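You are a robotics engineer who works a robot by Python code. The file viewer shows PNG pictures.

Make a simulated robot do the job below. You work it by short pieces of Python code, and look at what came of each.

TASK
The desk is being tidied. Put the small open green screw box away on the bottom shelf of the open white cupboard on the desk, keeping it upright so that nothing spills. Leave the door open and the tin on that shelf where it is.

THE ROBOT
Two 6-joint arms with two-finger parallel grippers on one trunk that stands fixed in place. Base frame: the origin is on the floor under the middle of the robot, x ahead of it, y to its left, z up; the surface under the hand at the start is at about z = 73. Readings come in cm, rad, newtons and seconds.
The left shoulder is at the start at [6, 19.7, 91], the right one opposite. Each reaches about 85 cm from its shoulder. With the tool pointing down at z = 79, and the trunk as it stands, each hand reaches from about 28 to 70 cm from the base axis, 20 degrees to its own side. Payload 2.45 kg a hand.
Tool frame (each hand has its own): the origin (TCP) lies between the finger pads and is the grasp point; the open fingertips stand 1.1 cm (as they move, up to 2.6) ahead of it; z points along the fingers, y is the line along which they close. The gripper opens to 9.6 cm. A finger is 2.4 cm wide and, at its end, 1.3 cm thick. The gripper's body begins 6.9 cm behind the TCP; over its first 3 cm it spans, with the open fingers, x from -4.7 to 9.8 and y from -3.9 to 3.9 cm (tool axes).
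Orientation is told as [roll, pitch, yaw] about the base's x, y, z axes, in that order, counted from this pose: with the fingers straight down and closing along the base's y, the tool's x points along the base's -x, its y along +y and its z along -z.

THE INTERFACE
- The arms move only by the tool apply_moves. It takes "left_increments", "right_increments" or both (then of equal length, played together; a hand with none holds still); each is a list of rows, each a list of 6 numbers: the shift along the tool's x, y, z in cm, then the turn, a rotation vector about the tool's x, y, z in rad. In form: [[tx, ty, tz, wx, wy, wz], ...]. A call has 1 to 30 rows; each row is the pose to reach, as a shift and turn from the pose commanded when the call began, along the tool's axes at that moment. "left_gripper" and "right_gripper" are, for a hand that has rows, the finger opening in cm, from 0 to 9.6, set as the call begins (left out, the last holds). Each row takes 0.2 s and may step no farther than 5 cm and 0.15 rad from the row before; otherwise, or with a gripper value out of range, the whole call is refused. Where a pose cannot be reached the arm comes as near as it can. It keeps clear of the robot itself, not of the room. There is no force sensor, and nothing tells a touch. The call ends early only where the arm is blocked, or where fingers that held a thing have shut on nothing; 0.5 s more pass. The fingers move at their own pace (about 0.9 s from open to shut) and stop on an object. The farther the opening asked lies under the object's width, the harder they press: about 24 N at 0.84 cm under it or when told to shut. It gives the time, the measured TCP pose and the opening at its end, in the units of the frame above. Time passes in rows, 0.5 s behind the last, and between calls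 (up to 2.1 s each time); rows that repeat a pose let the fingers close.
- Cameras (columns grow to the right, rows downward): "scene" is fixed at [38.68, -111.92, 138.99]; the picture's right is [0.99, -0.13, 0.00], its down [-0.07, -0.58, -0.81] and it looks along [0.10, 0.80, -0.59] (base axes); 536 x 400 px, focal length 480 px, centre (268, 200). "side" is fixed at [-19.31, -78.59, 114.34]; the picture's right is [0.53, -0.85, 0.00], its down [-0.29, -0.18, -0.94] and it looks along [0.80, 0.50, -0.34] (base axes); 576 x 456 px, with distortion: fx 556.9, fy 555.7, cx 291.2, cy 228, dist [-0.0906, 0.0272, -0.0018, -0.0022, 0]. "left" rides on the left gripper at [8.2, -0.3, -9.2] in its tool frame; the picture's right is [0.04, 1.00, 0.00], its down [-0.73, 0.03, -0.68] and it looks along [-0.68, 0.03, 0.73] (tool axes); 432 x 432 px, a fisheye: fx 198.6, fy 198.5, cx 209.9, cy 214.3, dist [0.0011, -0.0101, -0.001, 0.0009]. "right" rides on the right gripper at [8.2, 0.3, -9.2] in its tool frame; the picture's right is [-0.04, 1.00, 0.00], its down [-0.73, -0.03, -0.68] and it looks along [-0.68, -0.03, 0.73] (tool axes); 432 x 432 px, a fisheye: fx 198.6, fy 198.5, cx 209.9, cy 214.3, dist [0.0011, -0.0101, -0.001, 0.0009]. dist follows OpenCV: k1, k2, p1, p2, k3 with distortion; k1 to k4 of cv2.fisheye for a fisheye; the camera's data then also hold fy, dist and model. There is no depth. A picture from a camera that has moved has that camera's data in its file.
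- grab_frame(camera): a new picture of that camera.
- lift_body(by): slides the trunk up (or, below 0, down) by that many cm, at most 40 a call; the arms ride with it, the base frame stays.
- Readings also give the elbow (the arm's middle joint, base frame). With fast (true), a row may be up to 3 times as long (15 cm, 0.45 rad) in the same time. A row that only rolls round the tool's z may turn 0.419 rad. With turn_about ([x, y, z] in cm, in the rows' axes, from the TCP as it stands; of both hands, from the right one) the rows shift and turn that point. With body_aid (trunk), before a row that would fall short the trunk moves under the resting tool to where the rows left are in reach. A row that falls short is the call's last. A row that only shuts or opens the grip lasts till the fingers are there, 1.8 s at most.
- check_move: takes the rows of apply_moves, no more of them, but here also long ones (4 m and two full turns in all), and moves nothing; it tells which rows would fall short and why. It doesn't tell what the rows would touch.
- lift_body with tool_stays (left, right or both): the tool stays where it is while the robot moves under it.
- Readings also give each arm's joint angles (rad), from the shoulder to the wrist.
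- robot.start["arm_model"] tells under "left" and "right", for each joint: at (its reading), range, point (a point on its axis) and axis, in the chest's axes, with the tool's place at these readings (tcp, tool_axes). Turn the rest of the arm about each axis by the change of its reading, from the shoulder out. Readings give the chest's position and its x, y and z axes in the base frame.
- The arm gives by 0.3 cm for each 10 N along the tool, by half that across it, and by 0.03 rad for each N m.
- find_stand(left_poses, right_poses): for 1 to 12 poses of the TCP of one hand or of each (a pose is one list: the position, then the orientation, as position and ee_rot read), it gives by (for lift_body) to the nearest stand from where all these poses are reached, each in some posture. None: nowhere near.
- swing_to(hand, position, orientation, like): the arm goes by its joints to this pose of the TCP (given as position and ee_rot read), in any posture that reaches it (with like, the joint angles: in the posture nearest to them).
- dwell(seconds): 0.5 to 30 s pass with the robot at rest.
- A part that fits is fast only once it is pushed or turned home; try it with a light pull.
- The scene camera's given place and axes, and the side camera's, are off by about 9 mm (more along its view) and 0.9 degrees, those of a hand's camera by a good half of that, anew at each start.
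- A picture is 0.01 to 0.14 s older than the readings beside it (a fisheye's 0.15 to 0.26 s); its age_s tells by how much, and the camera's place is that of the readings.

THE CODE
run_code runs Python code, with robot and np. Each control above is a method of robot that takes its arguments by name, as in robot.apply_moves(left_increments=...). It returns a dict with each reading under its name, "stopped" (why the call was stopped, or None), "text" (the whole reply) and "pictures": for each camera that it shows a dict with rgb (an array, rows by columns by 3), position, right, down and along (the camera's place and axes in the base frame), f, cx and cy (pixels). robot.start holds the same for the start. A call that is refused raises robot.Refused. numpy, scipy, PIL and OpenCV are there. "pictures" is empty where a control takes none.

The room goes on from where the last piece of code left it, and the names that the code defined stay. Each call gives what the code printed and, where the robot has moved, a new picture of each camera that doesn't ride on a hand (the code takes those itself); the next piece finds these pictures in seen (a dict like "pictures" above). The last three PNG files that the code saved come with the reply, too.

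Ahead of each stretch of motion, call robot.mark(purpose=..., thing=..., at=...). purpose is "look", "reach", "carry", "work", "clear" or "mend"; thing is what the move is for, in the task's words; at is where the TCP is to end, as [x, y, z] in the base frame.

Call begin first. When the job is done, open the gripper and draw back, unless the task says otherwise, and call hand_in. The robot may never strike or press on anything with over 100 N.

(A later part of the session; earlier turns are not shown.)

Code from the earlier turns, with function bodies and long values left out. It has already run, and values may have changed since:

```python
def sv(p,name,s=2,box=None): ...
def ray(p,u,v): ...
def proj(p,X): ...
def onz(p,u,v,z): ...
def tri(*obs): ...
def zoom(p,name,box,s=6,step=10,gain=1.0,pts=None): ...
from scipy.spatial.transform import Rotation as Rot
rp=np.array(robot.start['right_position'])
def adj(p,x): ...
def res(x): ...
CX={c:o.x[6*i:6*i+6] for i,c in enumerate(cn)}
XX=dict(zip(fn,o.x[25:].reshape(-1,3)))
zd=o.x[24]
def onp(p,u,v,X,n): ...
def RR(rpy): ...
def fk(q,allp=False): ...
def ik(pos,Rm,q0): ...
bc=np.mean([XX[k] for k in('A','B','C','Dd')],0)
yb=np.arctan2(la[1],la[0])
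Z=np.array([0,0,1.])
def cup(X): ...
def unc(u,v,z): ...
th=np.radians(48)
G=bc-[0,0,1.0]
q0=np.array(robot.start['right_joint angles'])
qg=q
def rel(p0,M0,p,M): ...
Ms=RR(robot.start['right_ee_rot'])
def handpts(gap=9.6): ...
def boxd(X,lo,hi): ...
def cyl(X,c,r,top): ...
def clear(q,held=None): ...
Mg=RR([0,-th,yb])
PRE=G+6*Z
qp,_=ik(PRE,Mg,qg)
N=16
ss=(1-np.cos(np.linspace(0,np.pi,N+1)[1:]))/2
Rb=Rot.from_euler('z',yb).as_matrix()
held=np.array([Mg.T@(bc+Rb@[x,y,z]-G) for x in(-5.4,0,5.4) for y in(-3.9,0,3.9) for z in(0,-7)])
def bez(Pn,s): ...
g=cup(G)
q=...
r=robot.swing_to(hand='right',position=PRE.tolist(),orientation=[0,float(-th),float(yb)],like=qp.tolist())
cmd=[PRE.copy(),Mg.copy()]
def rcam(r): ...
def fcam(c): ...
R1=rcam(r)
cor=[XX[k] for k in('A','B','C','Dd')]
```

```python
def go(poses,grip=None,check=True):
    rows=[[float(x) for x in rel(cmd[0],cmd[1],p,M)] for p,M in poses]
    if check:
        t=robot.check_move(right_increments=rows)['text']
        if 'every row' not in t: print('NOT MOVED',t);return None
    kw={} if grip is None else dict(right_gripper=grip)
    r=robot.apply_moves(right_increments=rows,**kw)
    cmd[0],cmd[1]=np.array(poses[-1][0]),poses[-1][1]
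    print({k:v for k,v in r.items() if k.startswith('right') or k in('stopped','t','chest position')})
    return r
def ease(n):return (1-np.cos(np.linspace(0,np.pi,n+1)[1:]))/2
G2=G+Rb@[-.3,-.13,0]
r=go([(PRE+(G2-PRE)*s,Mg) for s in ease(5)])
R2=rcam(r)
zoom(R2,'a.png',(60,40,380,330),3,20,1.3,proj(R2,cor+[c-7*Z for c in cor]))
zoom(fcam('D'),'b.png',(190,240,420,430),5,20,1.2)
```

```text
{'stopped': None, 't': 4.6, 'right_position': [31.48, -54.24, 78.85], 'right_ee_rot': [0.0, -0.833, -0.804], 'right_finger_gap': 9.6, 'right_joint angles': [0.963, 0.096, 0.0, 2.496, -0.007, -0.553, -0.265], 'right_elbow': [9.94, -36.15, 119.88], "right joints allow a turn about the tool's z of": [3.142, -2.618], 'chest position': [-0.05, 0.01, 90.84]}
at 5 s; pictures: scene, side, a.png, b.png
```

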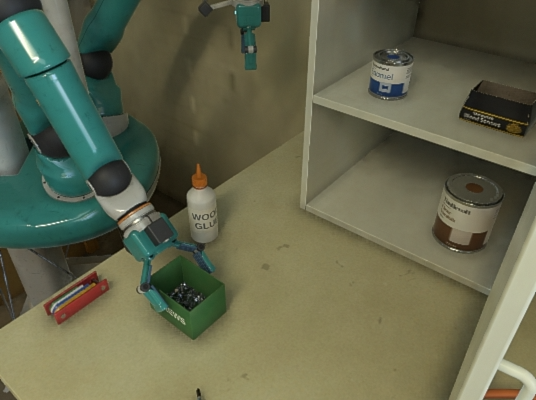

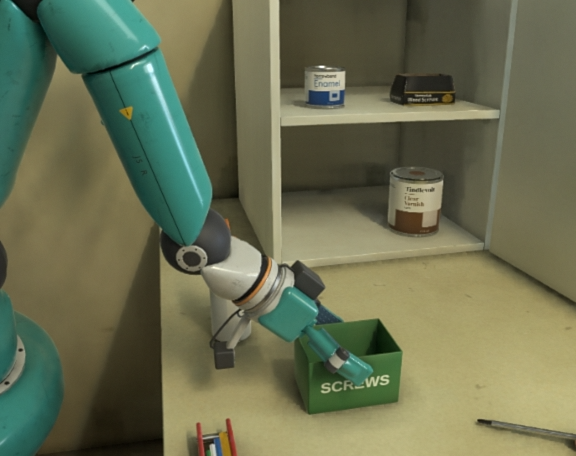

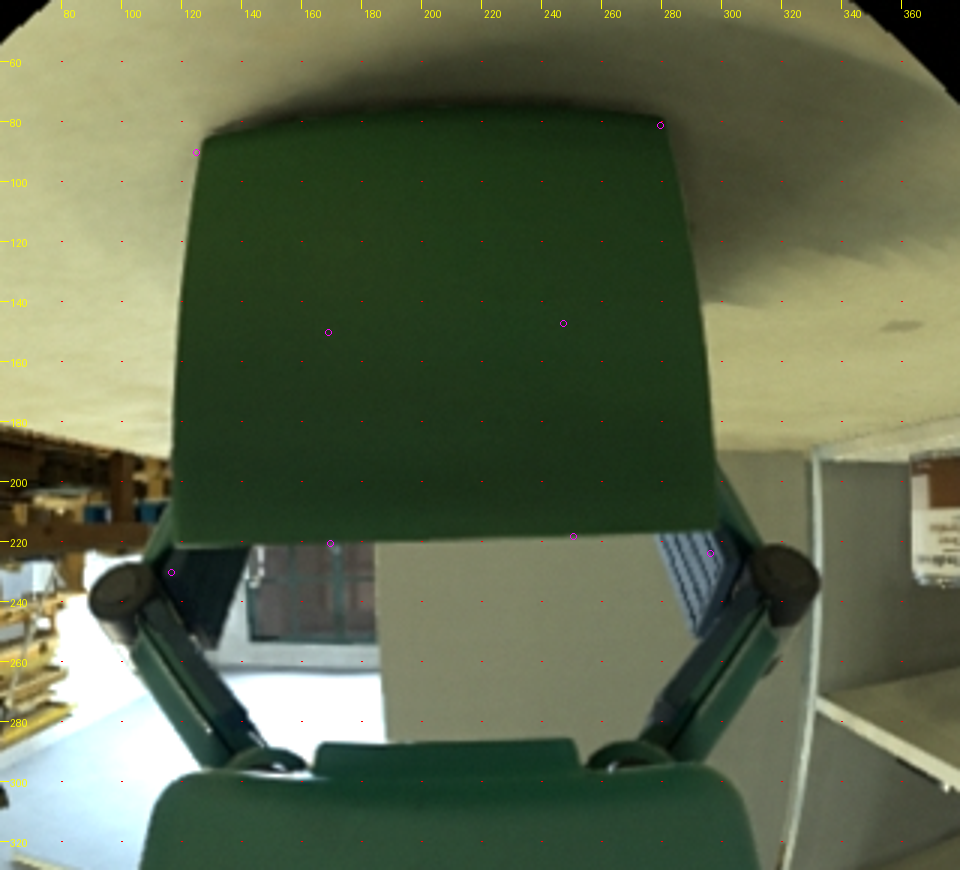

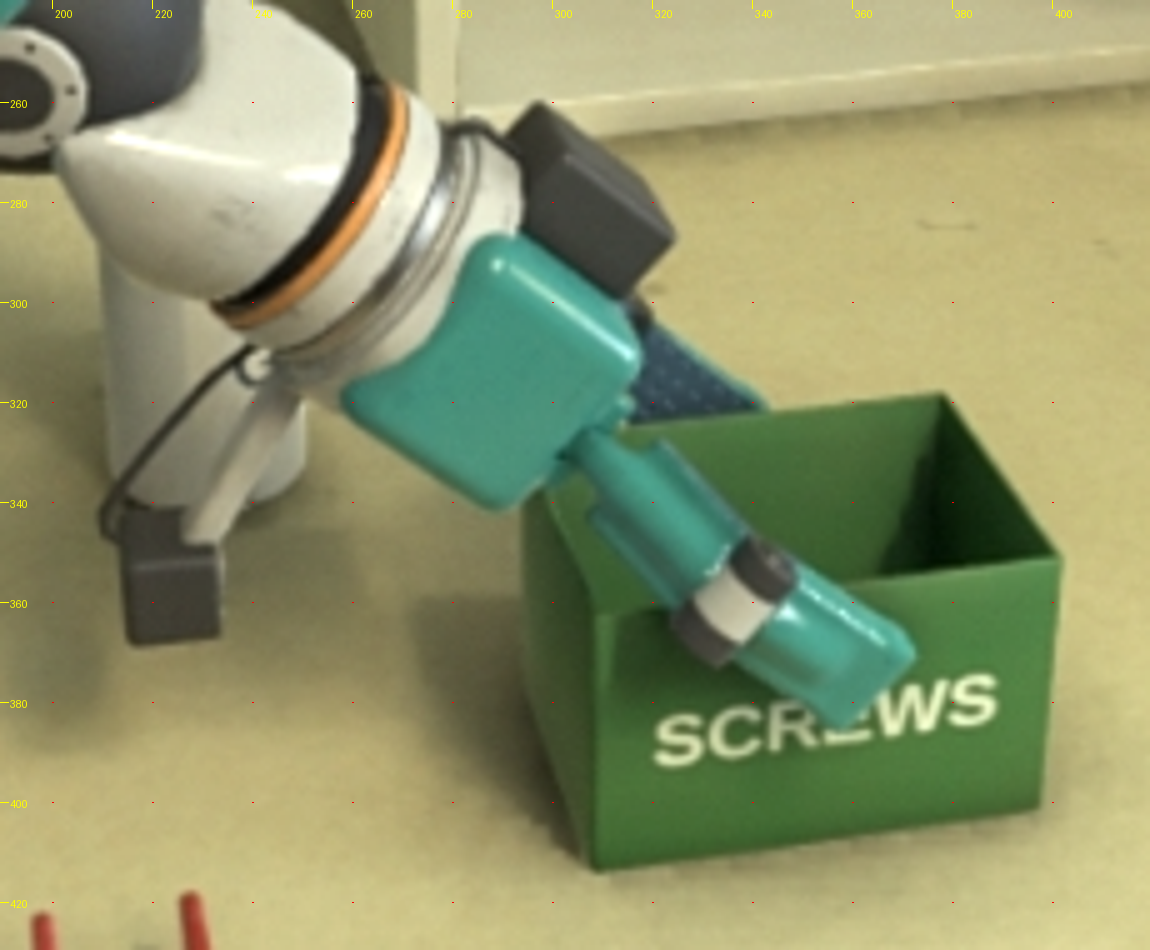

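```python
r=go([(G2,Mg)],grip=6.9,check=False)
R3=rcam(r)
zoom(R3,'a.png',(60,40,380,330),3,20,1.3,proj(R3,cor+[c-7*Z for c in cor]))
zoom(fcam('D'),'b.png',(190,240,420,430),5,20,1.2)
zoom(fcam('S'),'c.png',(110,200,250,350),6,20,1.2)
```

```text
{'stopped': None, 't': 5.4, 'right_position': [31.34, -54.14, 78.94], 'right_ee_rot': [0.008, -0.838, -0.812], 'right_finger_gap': 7.85, 'right_joint angles': [0.97, 0.096, 0.0, 2.501, -0.028, -0.565, -0.246], 'right_elbow': [10.01, -36.15, 120.07], "right joints allow a turn about the tool's z of": [3.142, -2.618], 'chest position': [-0.06, 0.02, 90.84]}
at 6 s; pictures: scene, side, a.png, b.png, c.png
```

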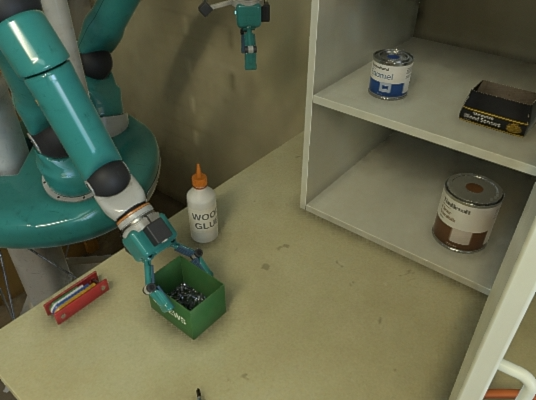

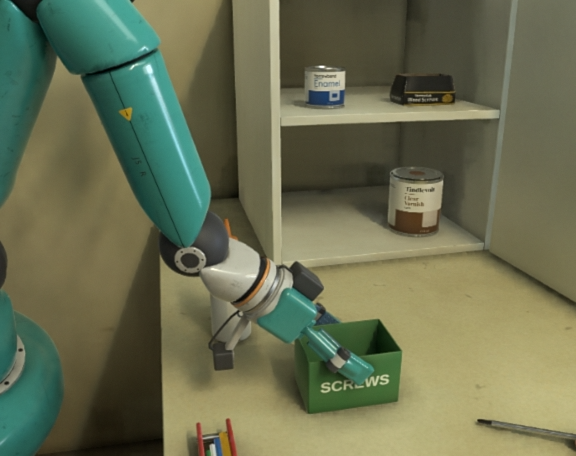

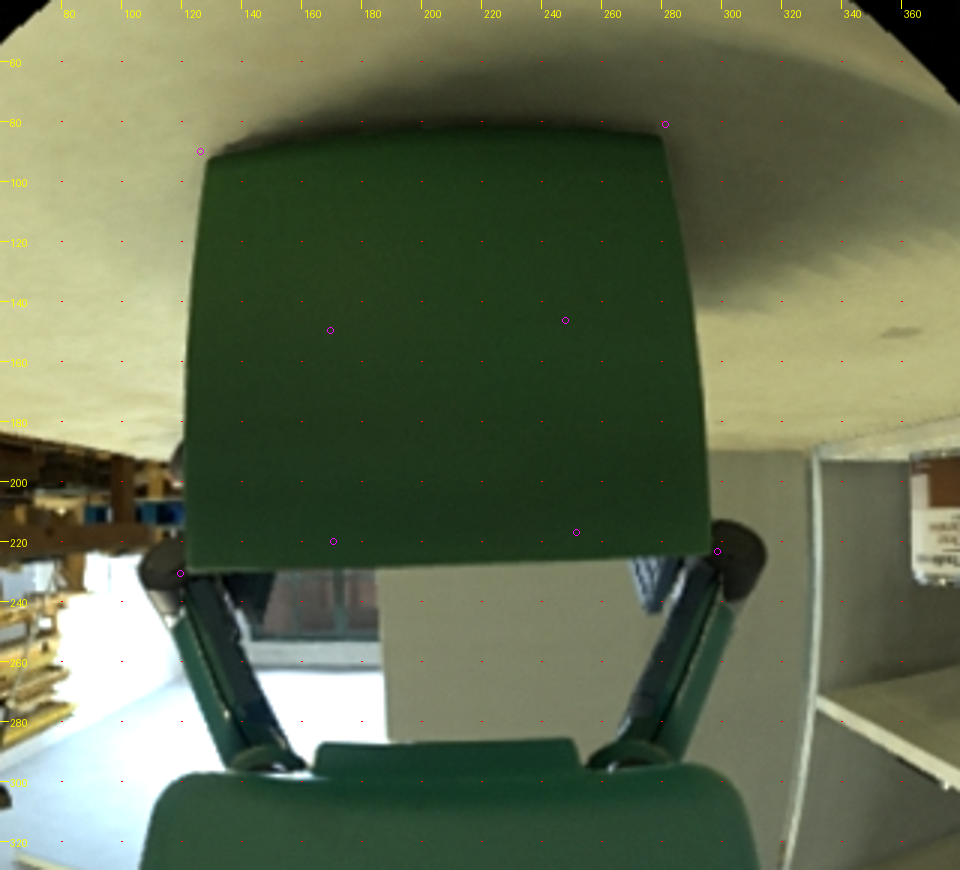

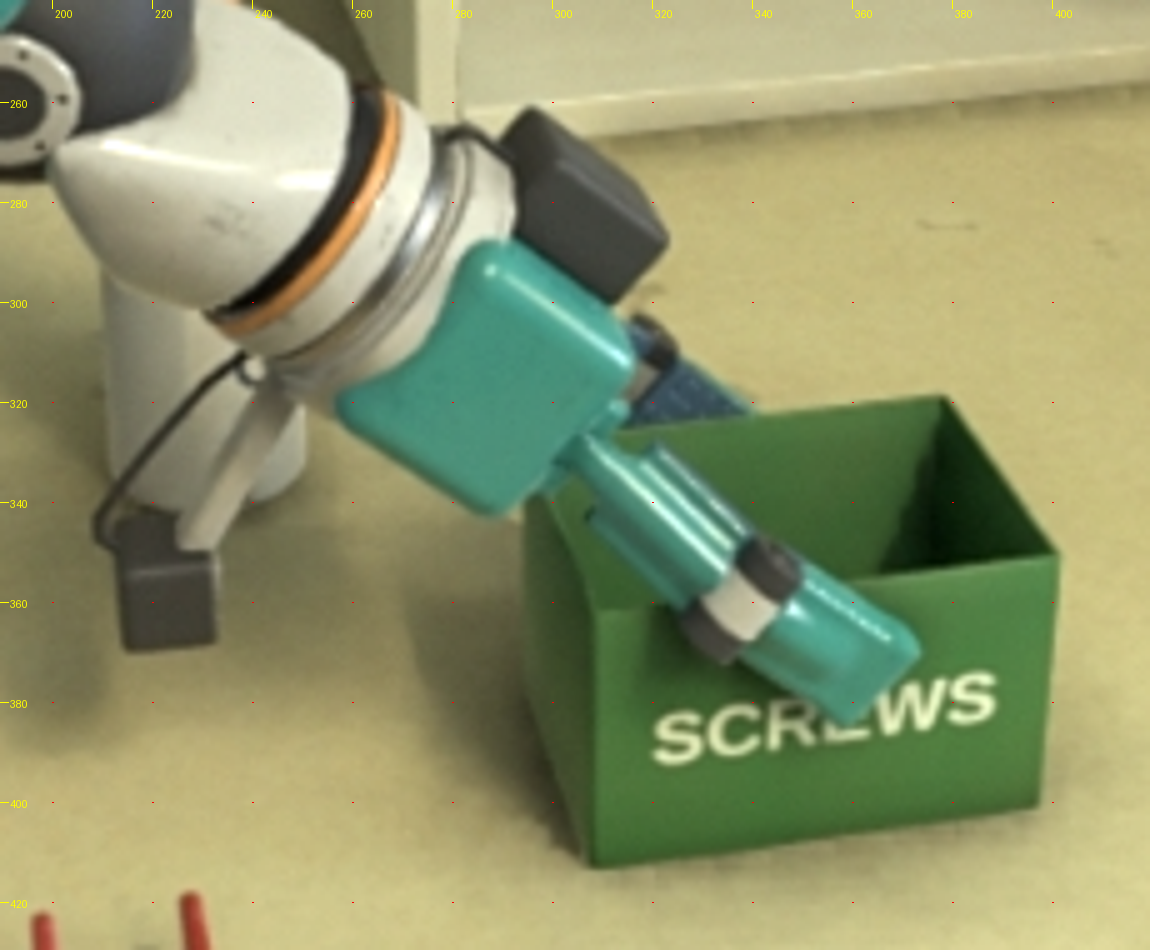

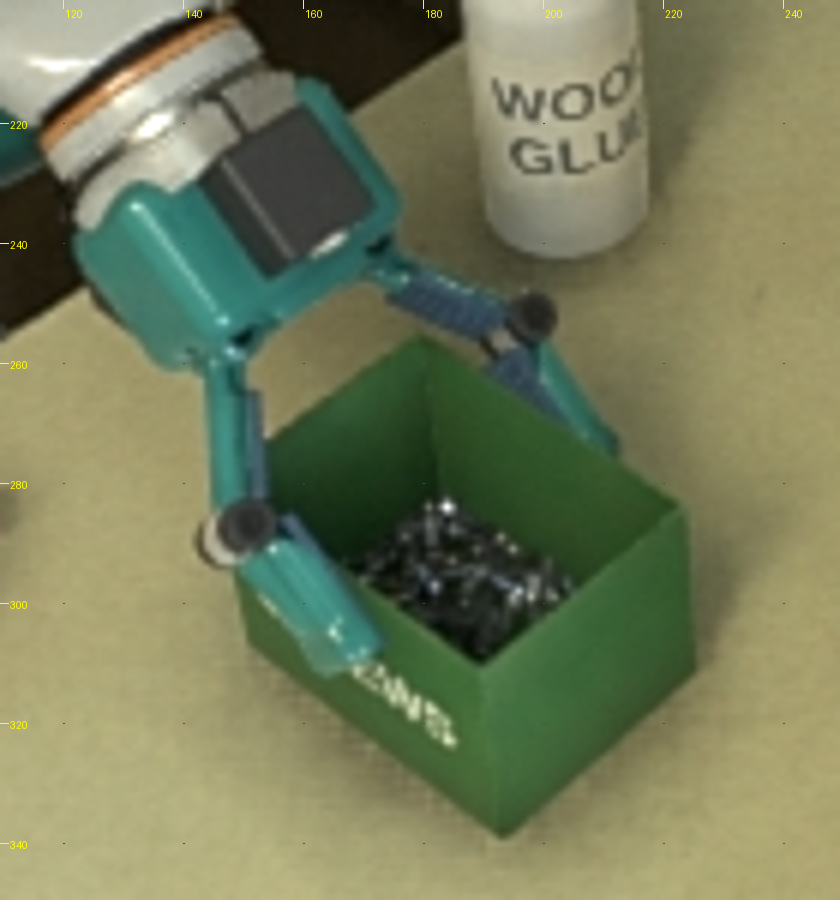

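```python
g=cup(G2);yf=42
held=np.array([Mg.T@(bc+Rb@[x,y,z]-G2) for x in(-5.4,0,5.4) for y in(-3.9,0,3.9) for z in(0,-7.1)])
N=28;poses=[];q=np.array(r['right_joint angles']);ok=True
sm=lambda x:(lambda y:y*y*(3-2*y))(np.clip(x,0,1))
for i in range(1,N+1):
    s=sm((i-2)/(N-2))
    w=bez([[g[0],g[1],np.degrees(yb)],[5,-35.5,-12],[12.5,-26,yf-8],[12.5,-8.5,yf]],s)
    z=G2[2]+3.6*sm(i/6)
    poses.append((unc(w[0],w[1],z),RR([0,-th,np.radians(w[2])])))
    qn,c=ik(*poses[-1],q);cl=clear(qn,held)
    if i%3==1:print(w.round(1),round(z,1),np.abs(qn-q).max().round(2),qn.round(2),cl)
    ok&=min(cl['glue'],cl['panel'],cl['shelf'],cl['tin'])>4 and np.abs(qn-q).max()<.35;q=qn
print(ok)
if ok:
    robot.mark(purpose="carry",thing="small open green screw box",at=unc(12.5,9,80.4).round(1).tolist())
    r=go(poses)
    R4=rcam(r)
    zoom(R4,'a.png',(20,20,412,400),3,20,1.3)
    zoom(fcam('D'),'b.png',(220,80,480,300),4,20,1.2)
    zoom(fcam('S'),'c.png',(230,80,510,300),4,20,1.2)
```

```text
[ -0.3 -36.3 -46.3] 79.1 0.03 [ 0.96  0.1   0.    2.49  0.   -0.56 -0.27] {'glue': 9.0, 'tin': 44.2, 'panel': 28.8, 'shelf': 33.5, 'floor': 29.8, 'desk': 0.1}
[  0.  -36.2 -44.6] 81.5 0.05 [ 0.96  0.02  0.    2.47 -0.04 -0.45 -0.25] {'glue': 9.2, 'tin': 43.9, 'panel': 28.9, 'shelf': 32.4, 'floor': 30.4, 'desk': 2.5}
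[  1.3 -35.8 -36.1] 82.5 0.2 [ 1.01  0.01  0.    2.39 -0.5  -0.37  0.05] {'glue': 9.6, 'tin': 42.5, 'panel': 28.9, 'shelf': 32.0, 'floor': 30.5, 'desk': 3.5}
[  3.5 -34.4 -21.9] 82.5 0.24 [ 1.07  0.08  0.    2.24 -1.23 -0.4   0.56] {'glue': 10.0, 'tin': 40.0, 'panel': 28.4, 'shelf': 31.7, 'floor': 28.5, 'desk': 3.5}
[  6.3 -31.5  -4.3] 82.5 0.16 [ 1.06  0.19  0.    2.02 -1.8  -0.55  0.92] {'glue': 10.5, 'tin': 36.4, 'panel': 26.0, 'shelf': 29.2, 'floor': 24.8, 'desk': 3.5}
[  8.9 -27.   13.4] 82.5 0.09 [ 0.98  0.33  0.    1.77 -2.14 -0.73  1.1 ] {'glue': 11.0, 'tin': 32.1, 'panel': 21.7, 'shelf': 25.3, 'floor': 20.1, 'desk': 3.5}
[ 11.  -21.2  27.7] 82.5 0.08 [ 0.87  0.47  0.    1.53 -2.33 -0.89  1.2 ] {'glue': 12.0, 'tin': 25.4, 'panel': 17.0, 'shelf': 21.2, 'floor': 14.7, 'desk': 3.5}
[ 12.1 -15.2  36.8] 82.5 0.05 [ 0.75  0.59  0.    1.35 -2.42 -0.97  1.28] {'glue': 13.4, 'tin': 19.3, 'panel': 12.6, 'shelf': 17.8, 'floor': 9.1, 'desk': 3.5}
[ 12.5 -10.4  41. ] 82.5 0.03 [ 0.67  0.66  0.    1.25 -2.46 -0.99  1.34] {'glue': 13.7, 'tin': 15.3, 'panel': 9.9, 'shelf': 14.7, 'floor': 4.8, 'desk': 3.5}
[12.5 -8.5 42. ] 82.5 0.0 [ 0.63  0.68  0.    1.22 -2.47 -0.99  1.36] {'glue': 13.0, 'tin': 13.9, 'panel': 9.1, 'shelf': 13.0, 'floor': 3.2, 'desk': 3.5}
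True
{'stopped': None, 't': 11.6, 'right_position': [60.21, -43.73, 82.52], 'right_ee_rot': [-0.005, -0.836, 0.739], 'right_finger_gap': 7.85, 'right_joint angles': [0.63, 0.675, 0.0, 1.222, -2.478, -0.991, 1.361], 'right_elbow': [25.11, -41.13, 108.79], "right joints allow a turn about the tool's z of": [1.571, -4.363], 'chest position': [-0.02, 0.01, 90.83]}
at 12 s; pictures: scene, side, a.png, b.png, c.png
```

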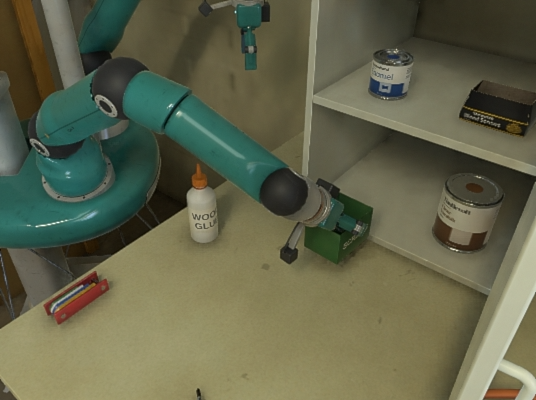

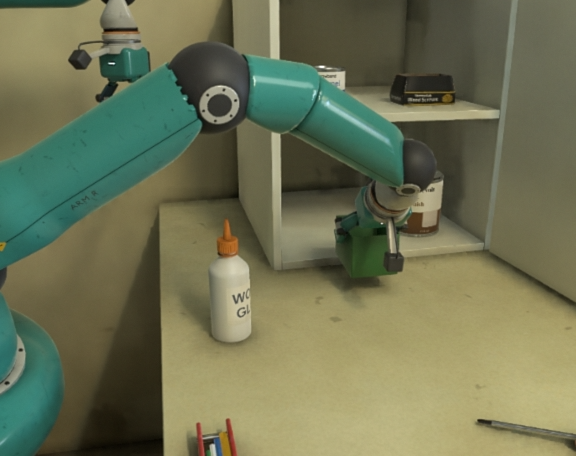

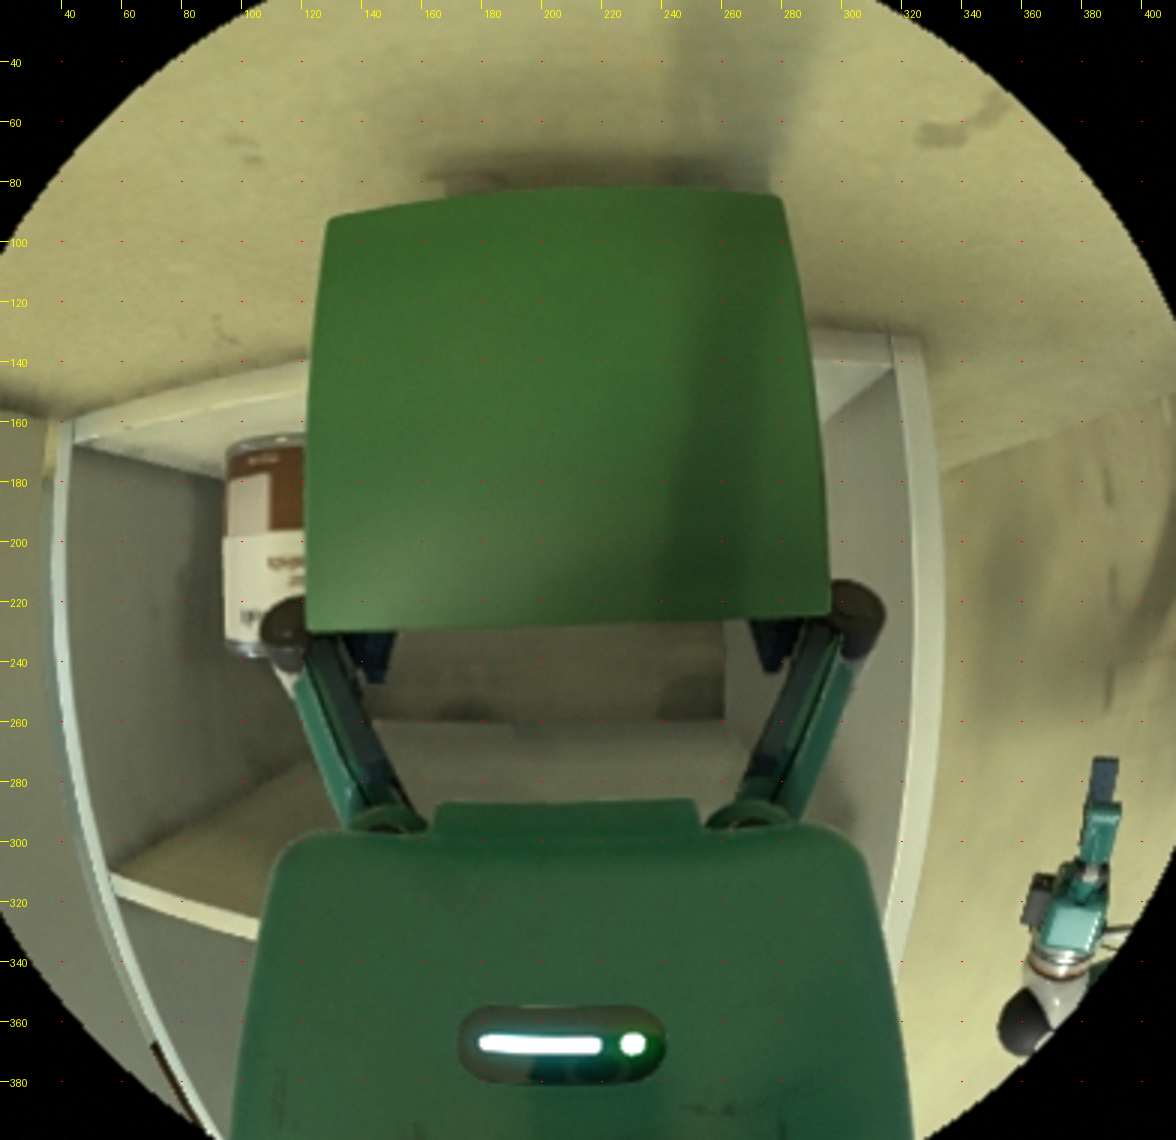

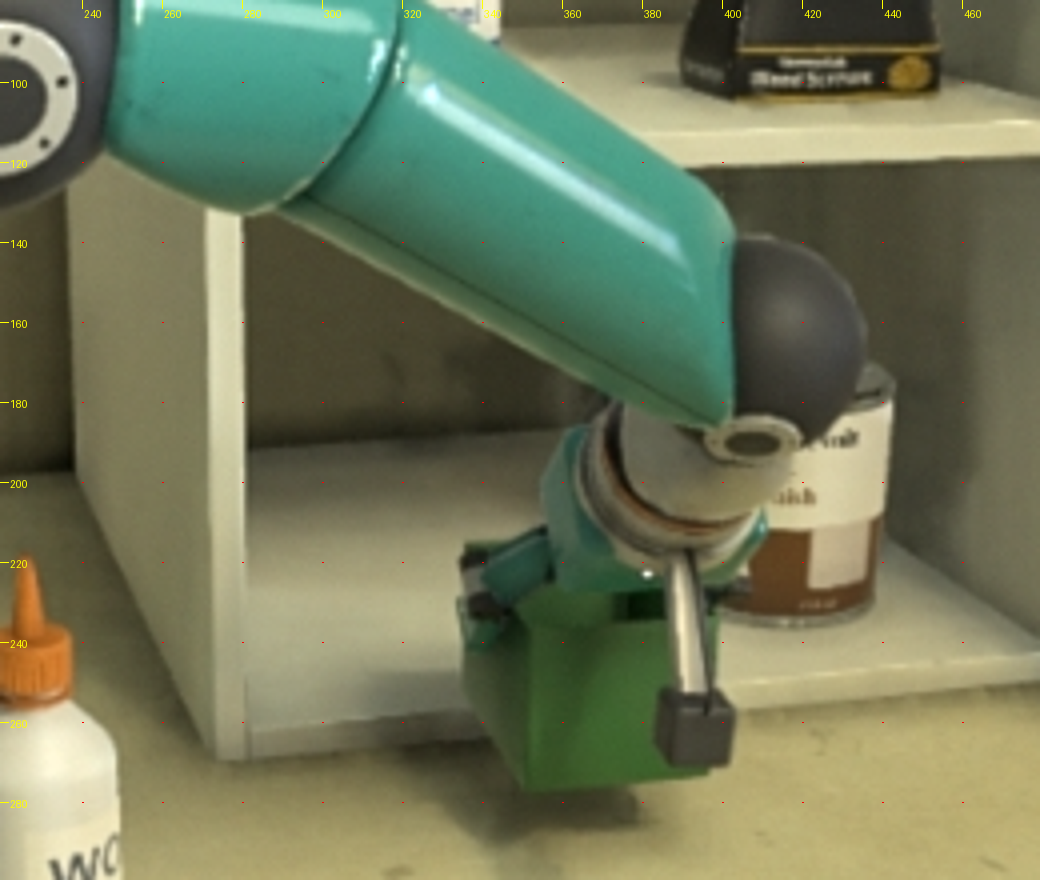

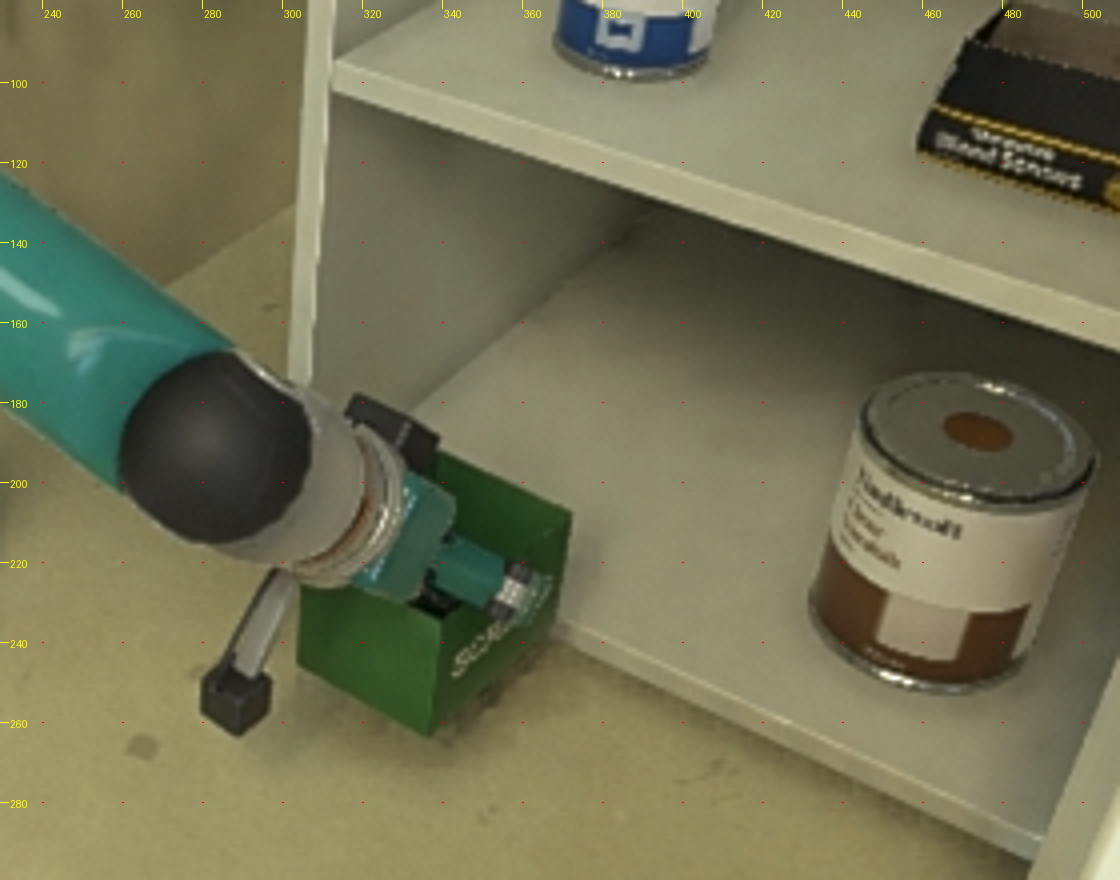

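```python
Mf=RR([0,-th,np.radians(yf)]);z0=cmd[0][2];zp=80.38
poses=[];q=np.array(r['right_joint angles']);mins={}
for i in range(1,17):
    v=-8.5+17.5*sm(i/13);z=z0-.4*sm(i/10)+(zp-z0+.4)*sm((i-10)/6)
    poses.append((unc(12.5,v,z),Mf));q,c=ik(*poses[-1],q)
    for k,x in clear(q,held).items():mins[k]=min(mins.get(k,99),x)
print(mins,proj(R4,[XX['botL'],XX['botR'],[86.1,-57.7,99]]).round(1))
if min(mins['glue'],mins['panel'],mins['shelf'],mins['tin'])>2.5:
    r=go(poses)
    R5=rcam(r)
    zoom(R5,'a.png',(20,20,412,400),3,20,1.3)
    zoom(fcam('D'),'b.png',(200,80,480,300),4,20,1.2)
    zoom(fcam('S'),'c.png',(260,80,510,300),4,20,1.2)
```

```text
{'glue': 5.6, 'tin': 5.9, 'panel': 5.0, 'shelf': 3.3, 'floor': 0.0, 'desk': 1.4} [[315.9 141.2]
 [ 41.4 166.5]
 [ 53.8 310.8]]
{'stopped': None, 't': 15.0, 'right_position': [72.56, -31.34, 80.52], 'right_ee_rot': [0.0, -0.837, 0.735], 'right_finger_gap': 7.85, 'right_joint angles': [0.349, 0.953, 0.0, 0.899, -2.573, -0.874, 1.669], 'right_elbow': [33.82, -34.72, 103.16], "right joints allow a turn about the tool's z of": [1.222, -4.538], 'chest position': [-0.03, 0.02, 90.84]}
at 15 s; pictures: scene, side, a.png, b.png, c.png
```

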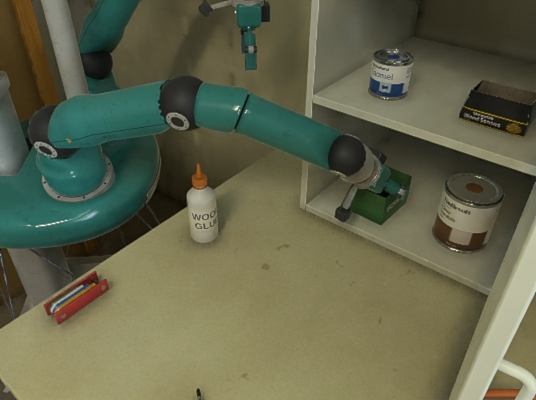

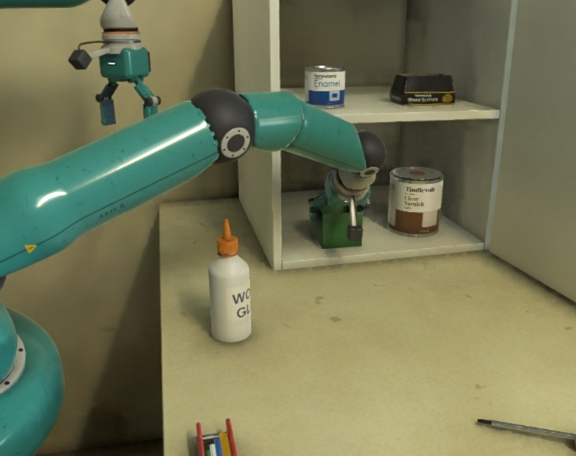

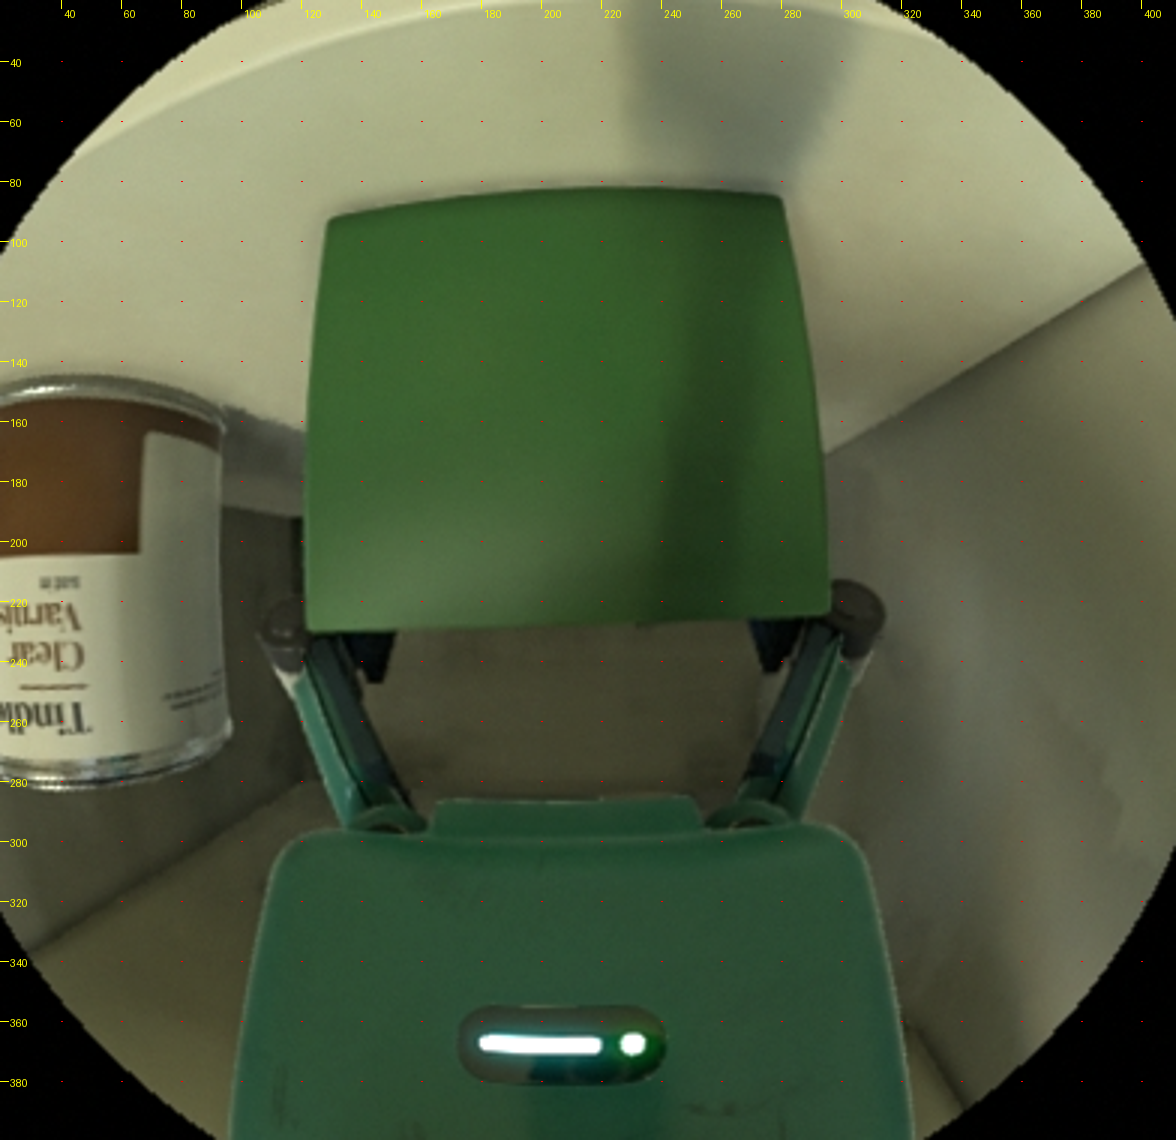

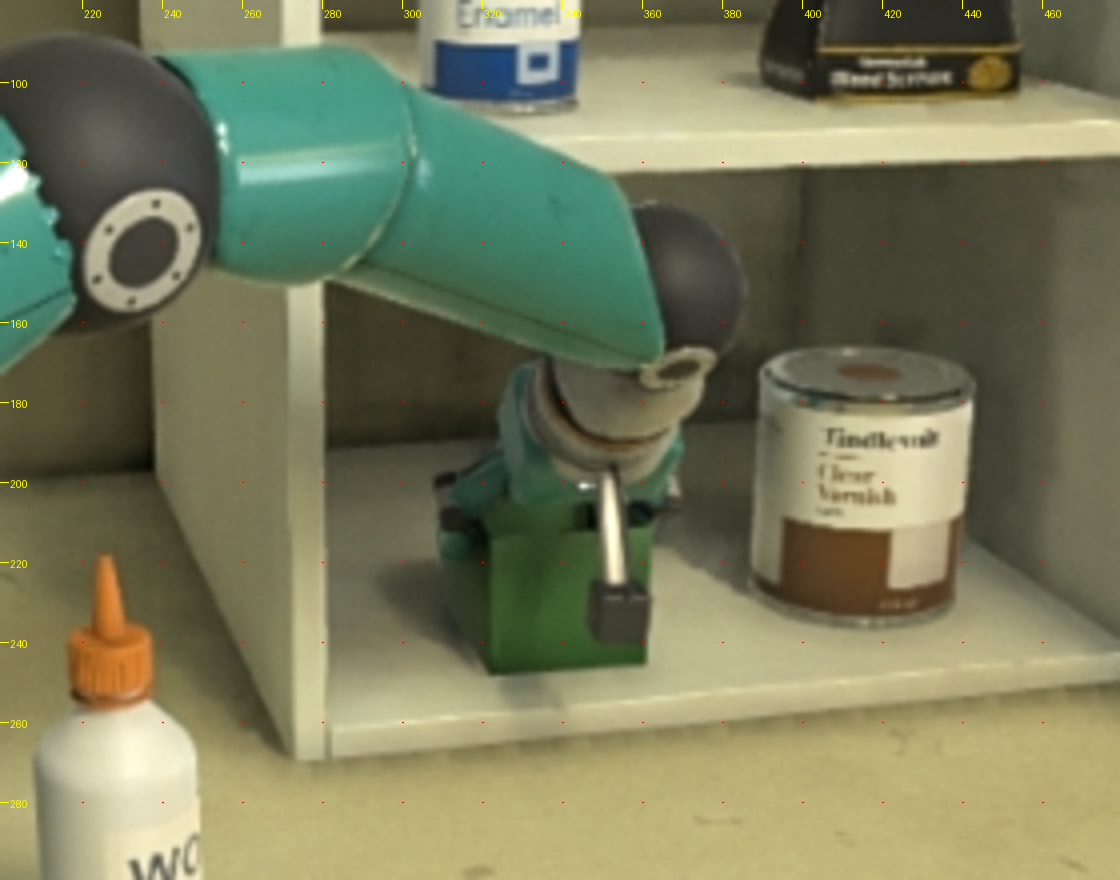

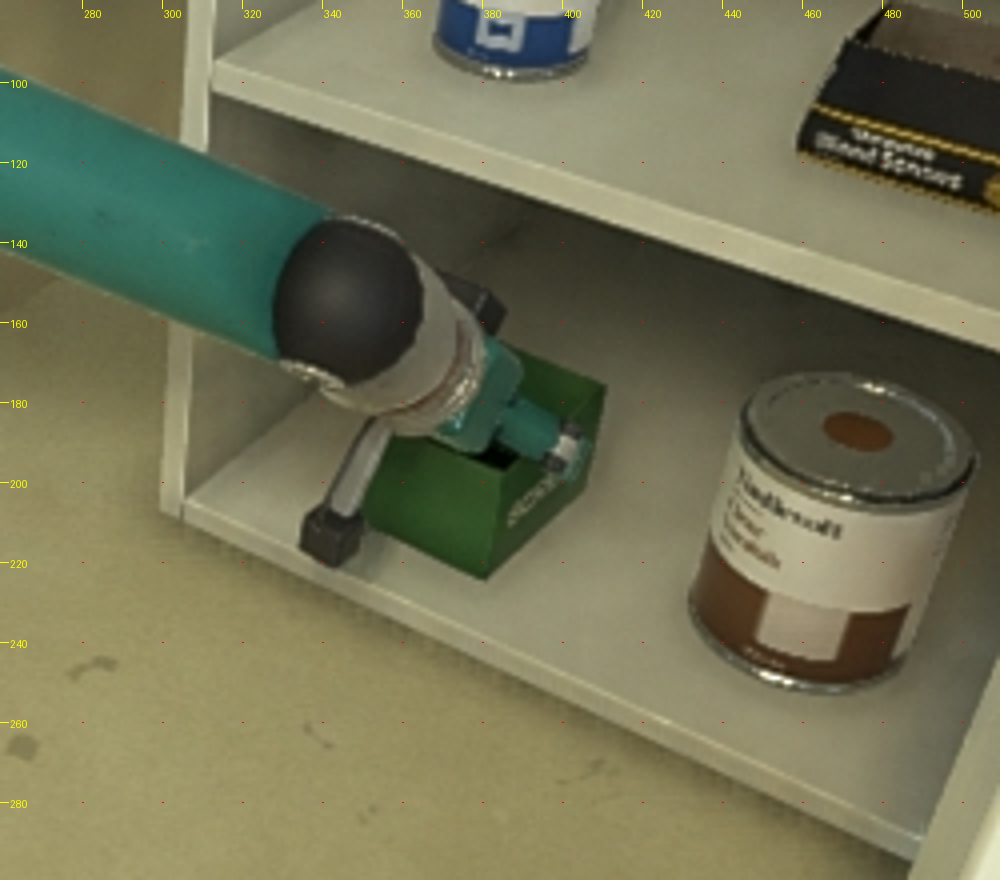

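```python
p0=cmd[0].copy();back=-np.array([np.cos(np.radians(yf)),np.sin(np.radians(yf)),0])
poses=[];q=np.array(r['right_joint angles']);mins={}
for s in ease(11):
    d,h=bez([[0,0],[5,3],[14,4.5],[24,8]],s)
    poses.append((p0+d*back+h*Z,Mf));q,c=ik(*poses[-1],q)
    for k,x in clear(q).items():mins[k]=min(mins.get(k,99),x)
print(mins,q.round(2))
robot.mark(purpose="clear",thing="small open green screw box",at=poses[-1][0].round(1).tolist())
r=go([(p0,Mf)],grip=9.6,check=False)
if r['right_finger_gap']>9.3 and min(mins.values())>2.5:
    r=go(poses)
R6=rcam(r);D6=fcam('D');S6=fcam('S')
zoom(R6,'a.png',(20,20,412,400),3,20,1.3)
zoom(D6,'b.png',(260,140,500,300),5,20,1.2)
zoom(S6,'c.png',(290,130,510,300),5,20,1.3)
```

```text
{'glue': 5.8, 'tin': 6.1, 'panel': 4.7, 'shelf': 4.1, 'floor': 4.6, 'desk': 6.1} [ 0.72  0.53  0.    1.25 -2.5  -1.14  1.37]
{'stopped': None, 't': 15.8, 'right_position': [72.55, -31.32, 80.31], 'right_ee_rot': [0.0, -0.837, 0.735], 'right_finger_gap': 9.6, 'right_joint angles': [0.347, 0.953, 0.0, 0.902, -2.573, -0.871, 1.667], 'right_elbow': [33.82, -34.72, 103.16], "right joints allow a turn about the tool's z of": [1.222, -4.538], 'chest position': [-0.02, 0.01, 90.83]}
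{'stopped': None, 't': 18.5, 'right_position': [54.52, -47.41, 88.43], 'right_ee_rot': [-0.002, -0.837, 0.735], 'right_finger_gap': 9.6, 'right_joint angles': [0.723, 0.524, 0.0, 1.251, -2.501, -1.143, 1.367], 'right_elbow': [21.01, -41.39, 112.19], "right joints allow a turn about the tool's z of": [1.571, -4.363], 'chest position': [-0.04, 0.02, 90.83]}
at 18 s; pictures: scene, side, a.png, b.png, c.png
```

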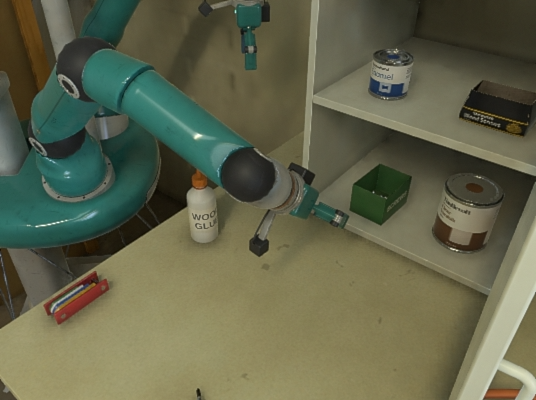

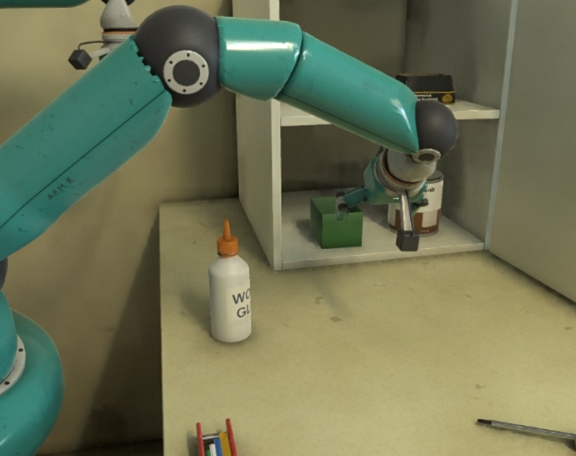

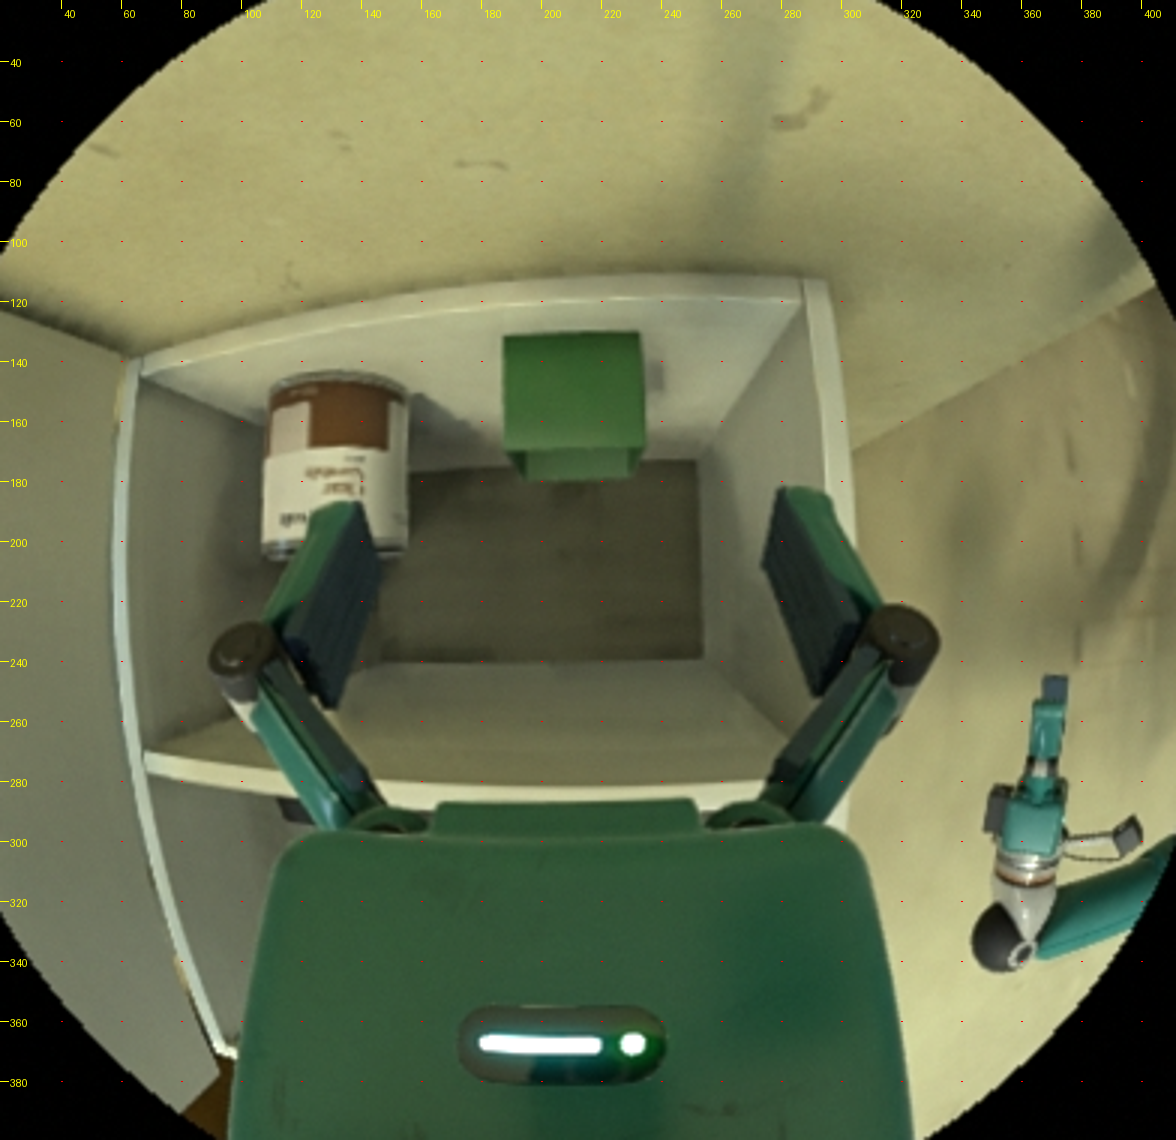

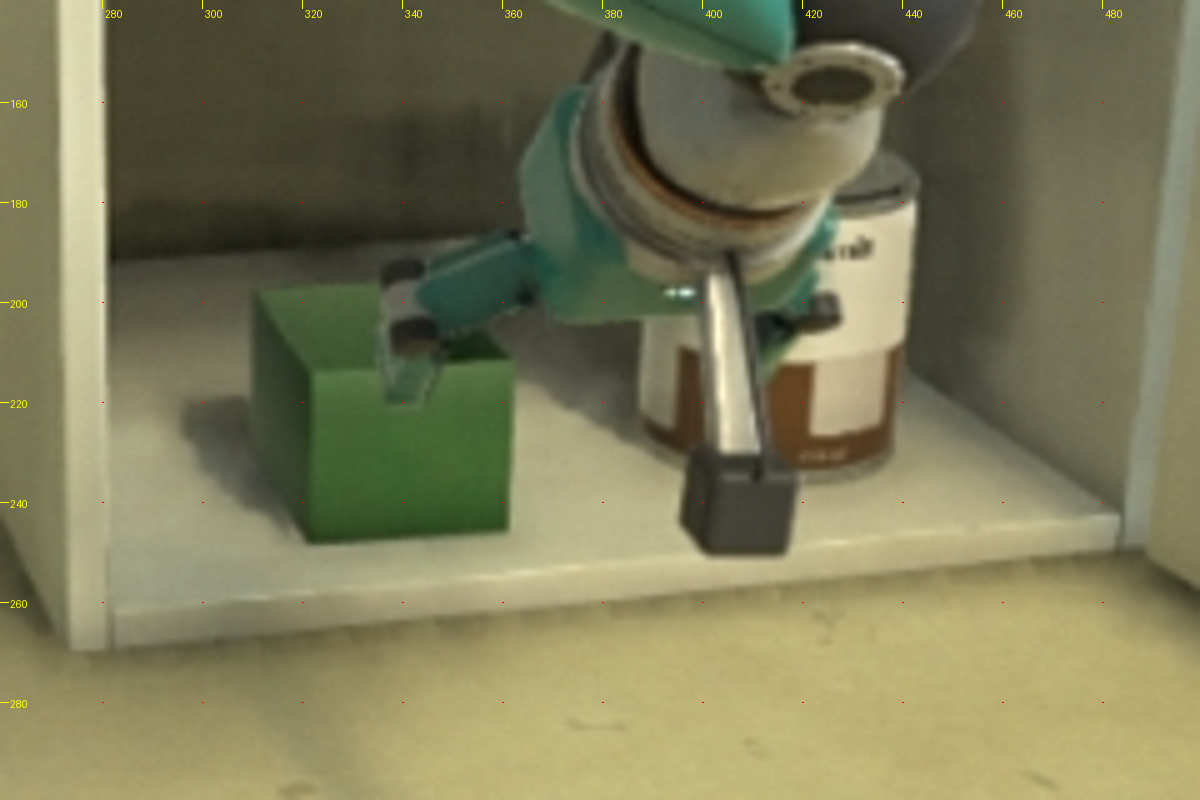

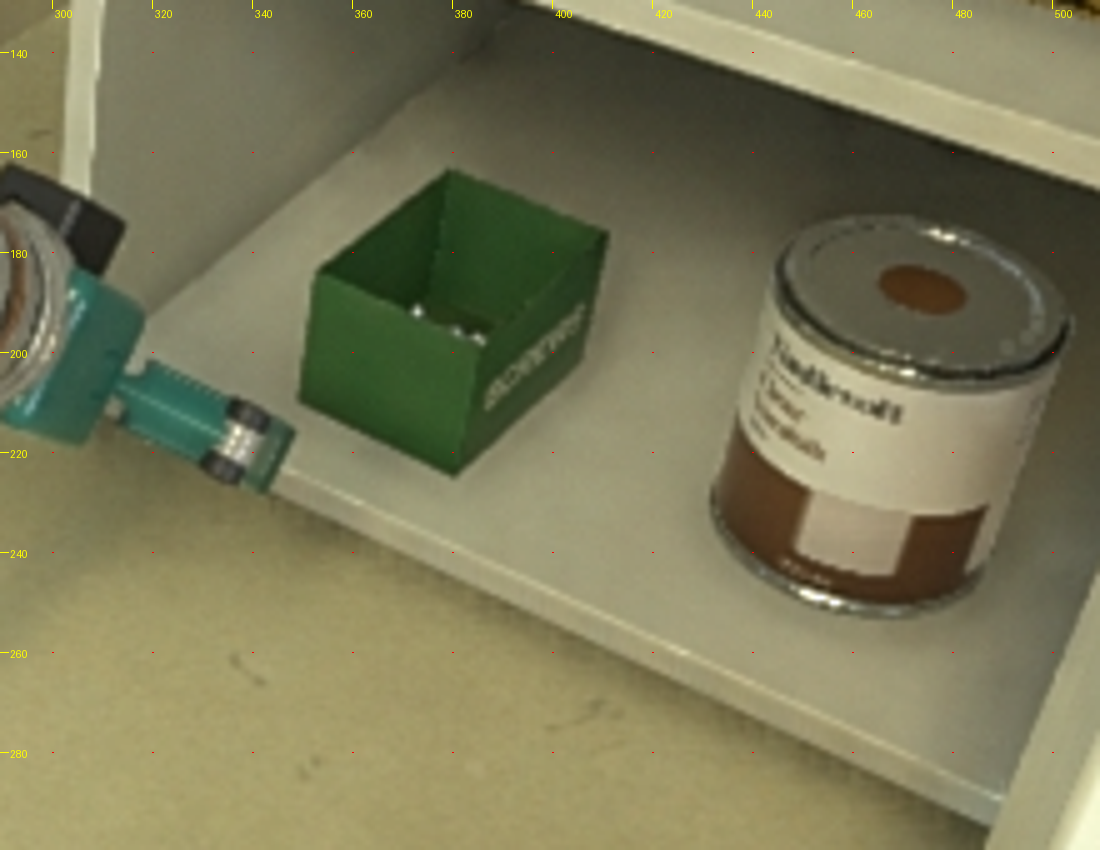

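Request:
hand_in()

```text
Handed in.
```

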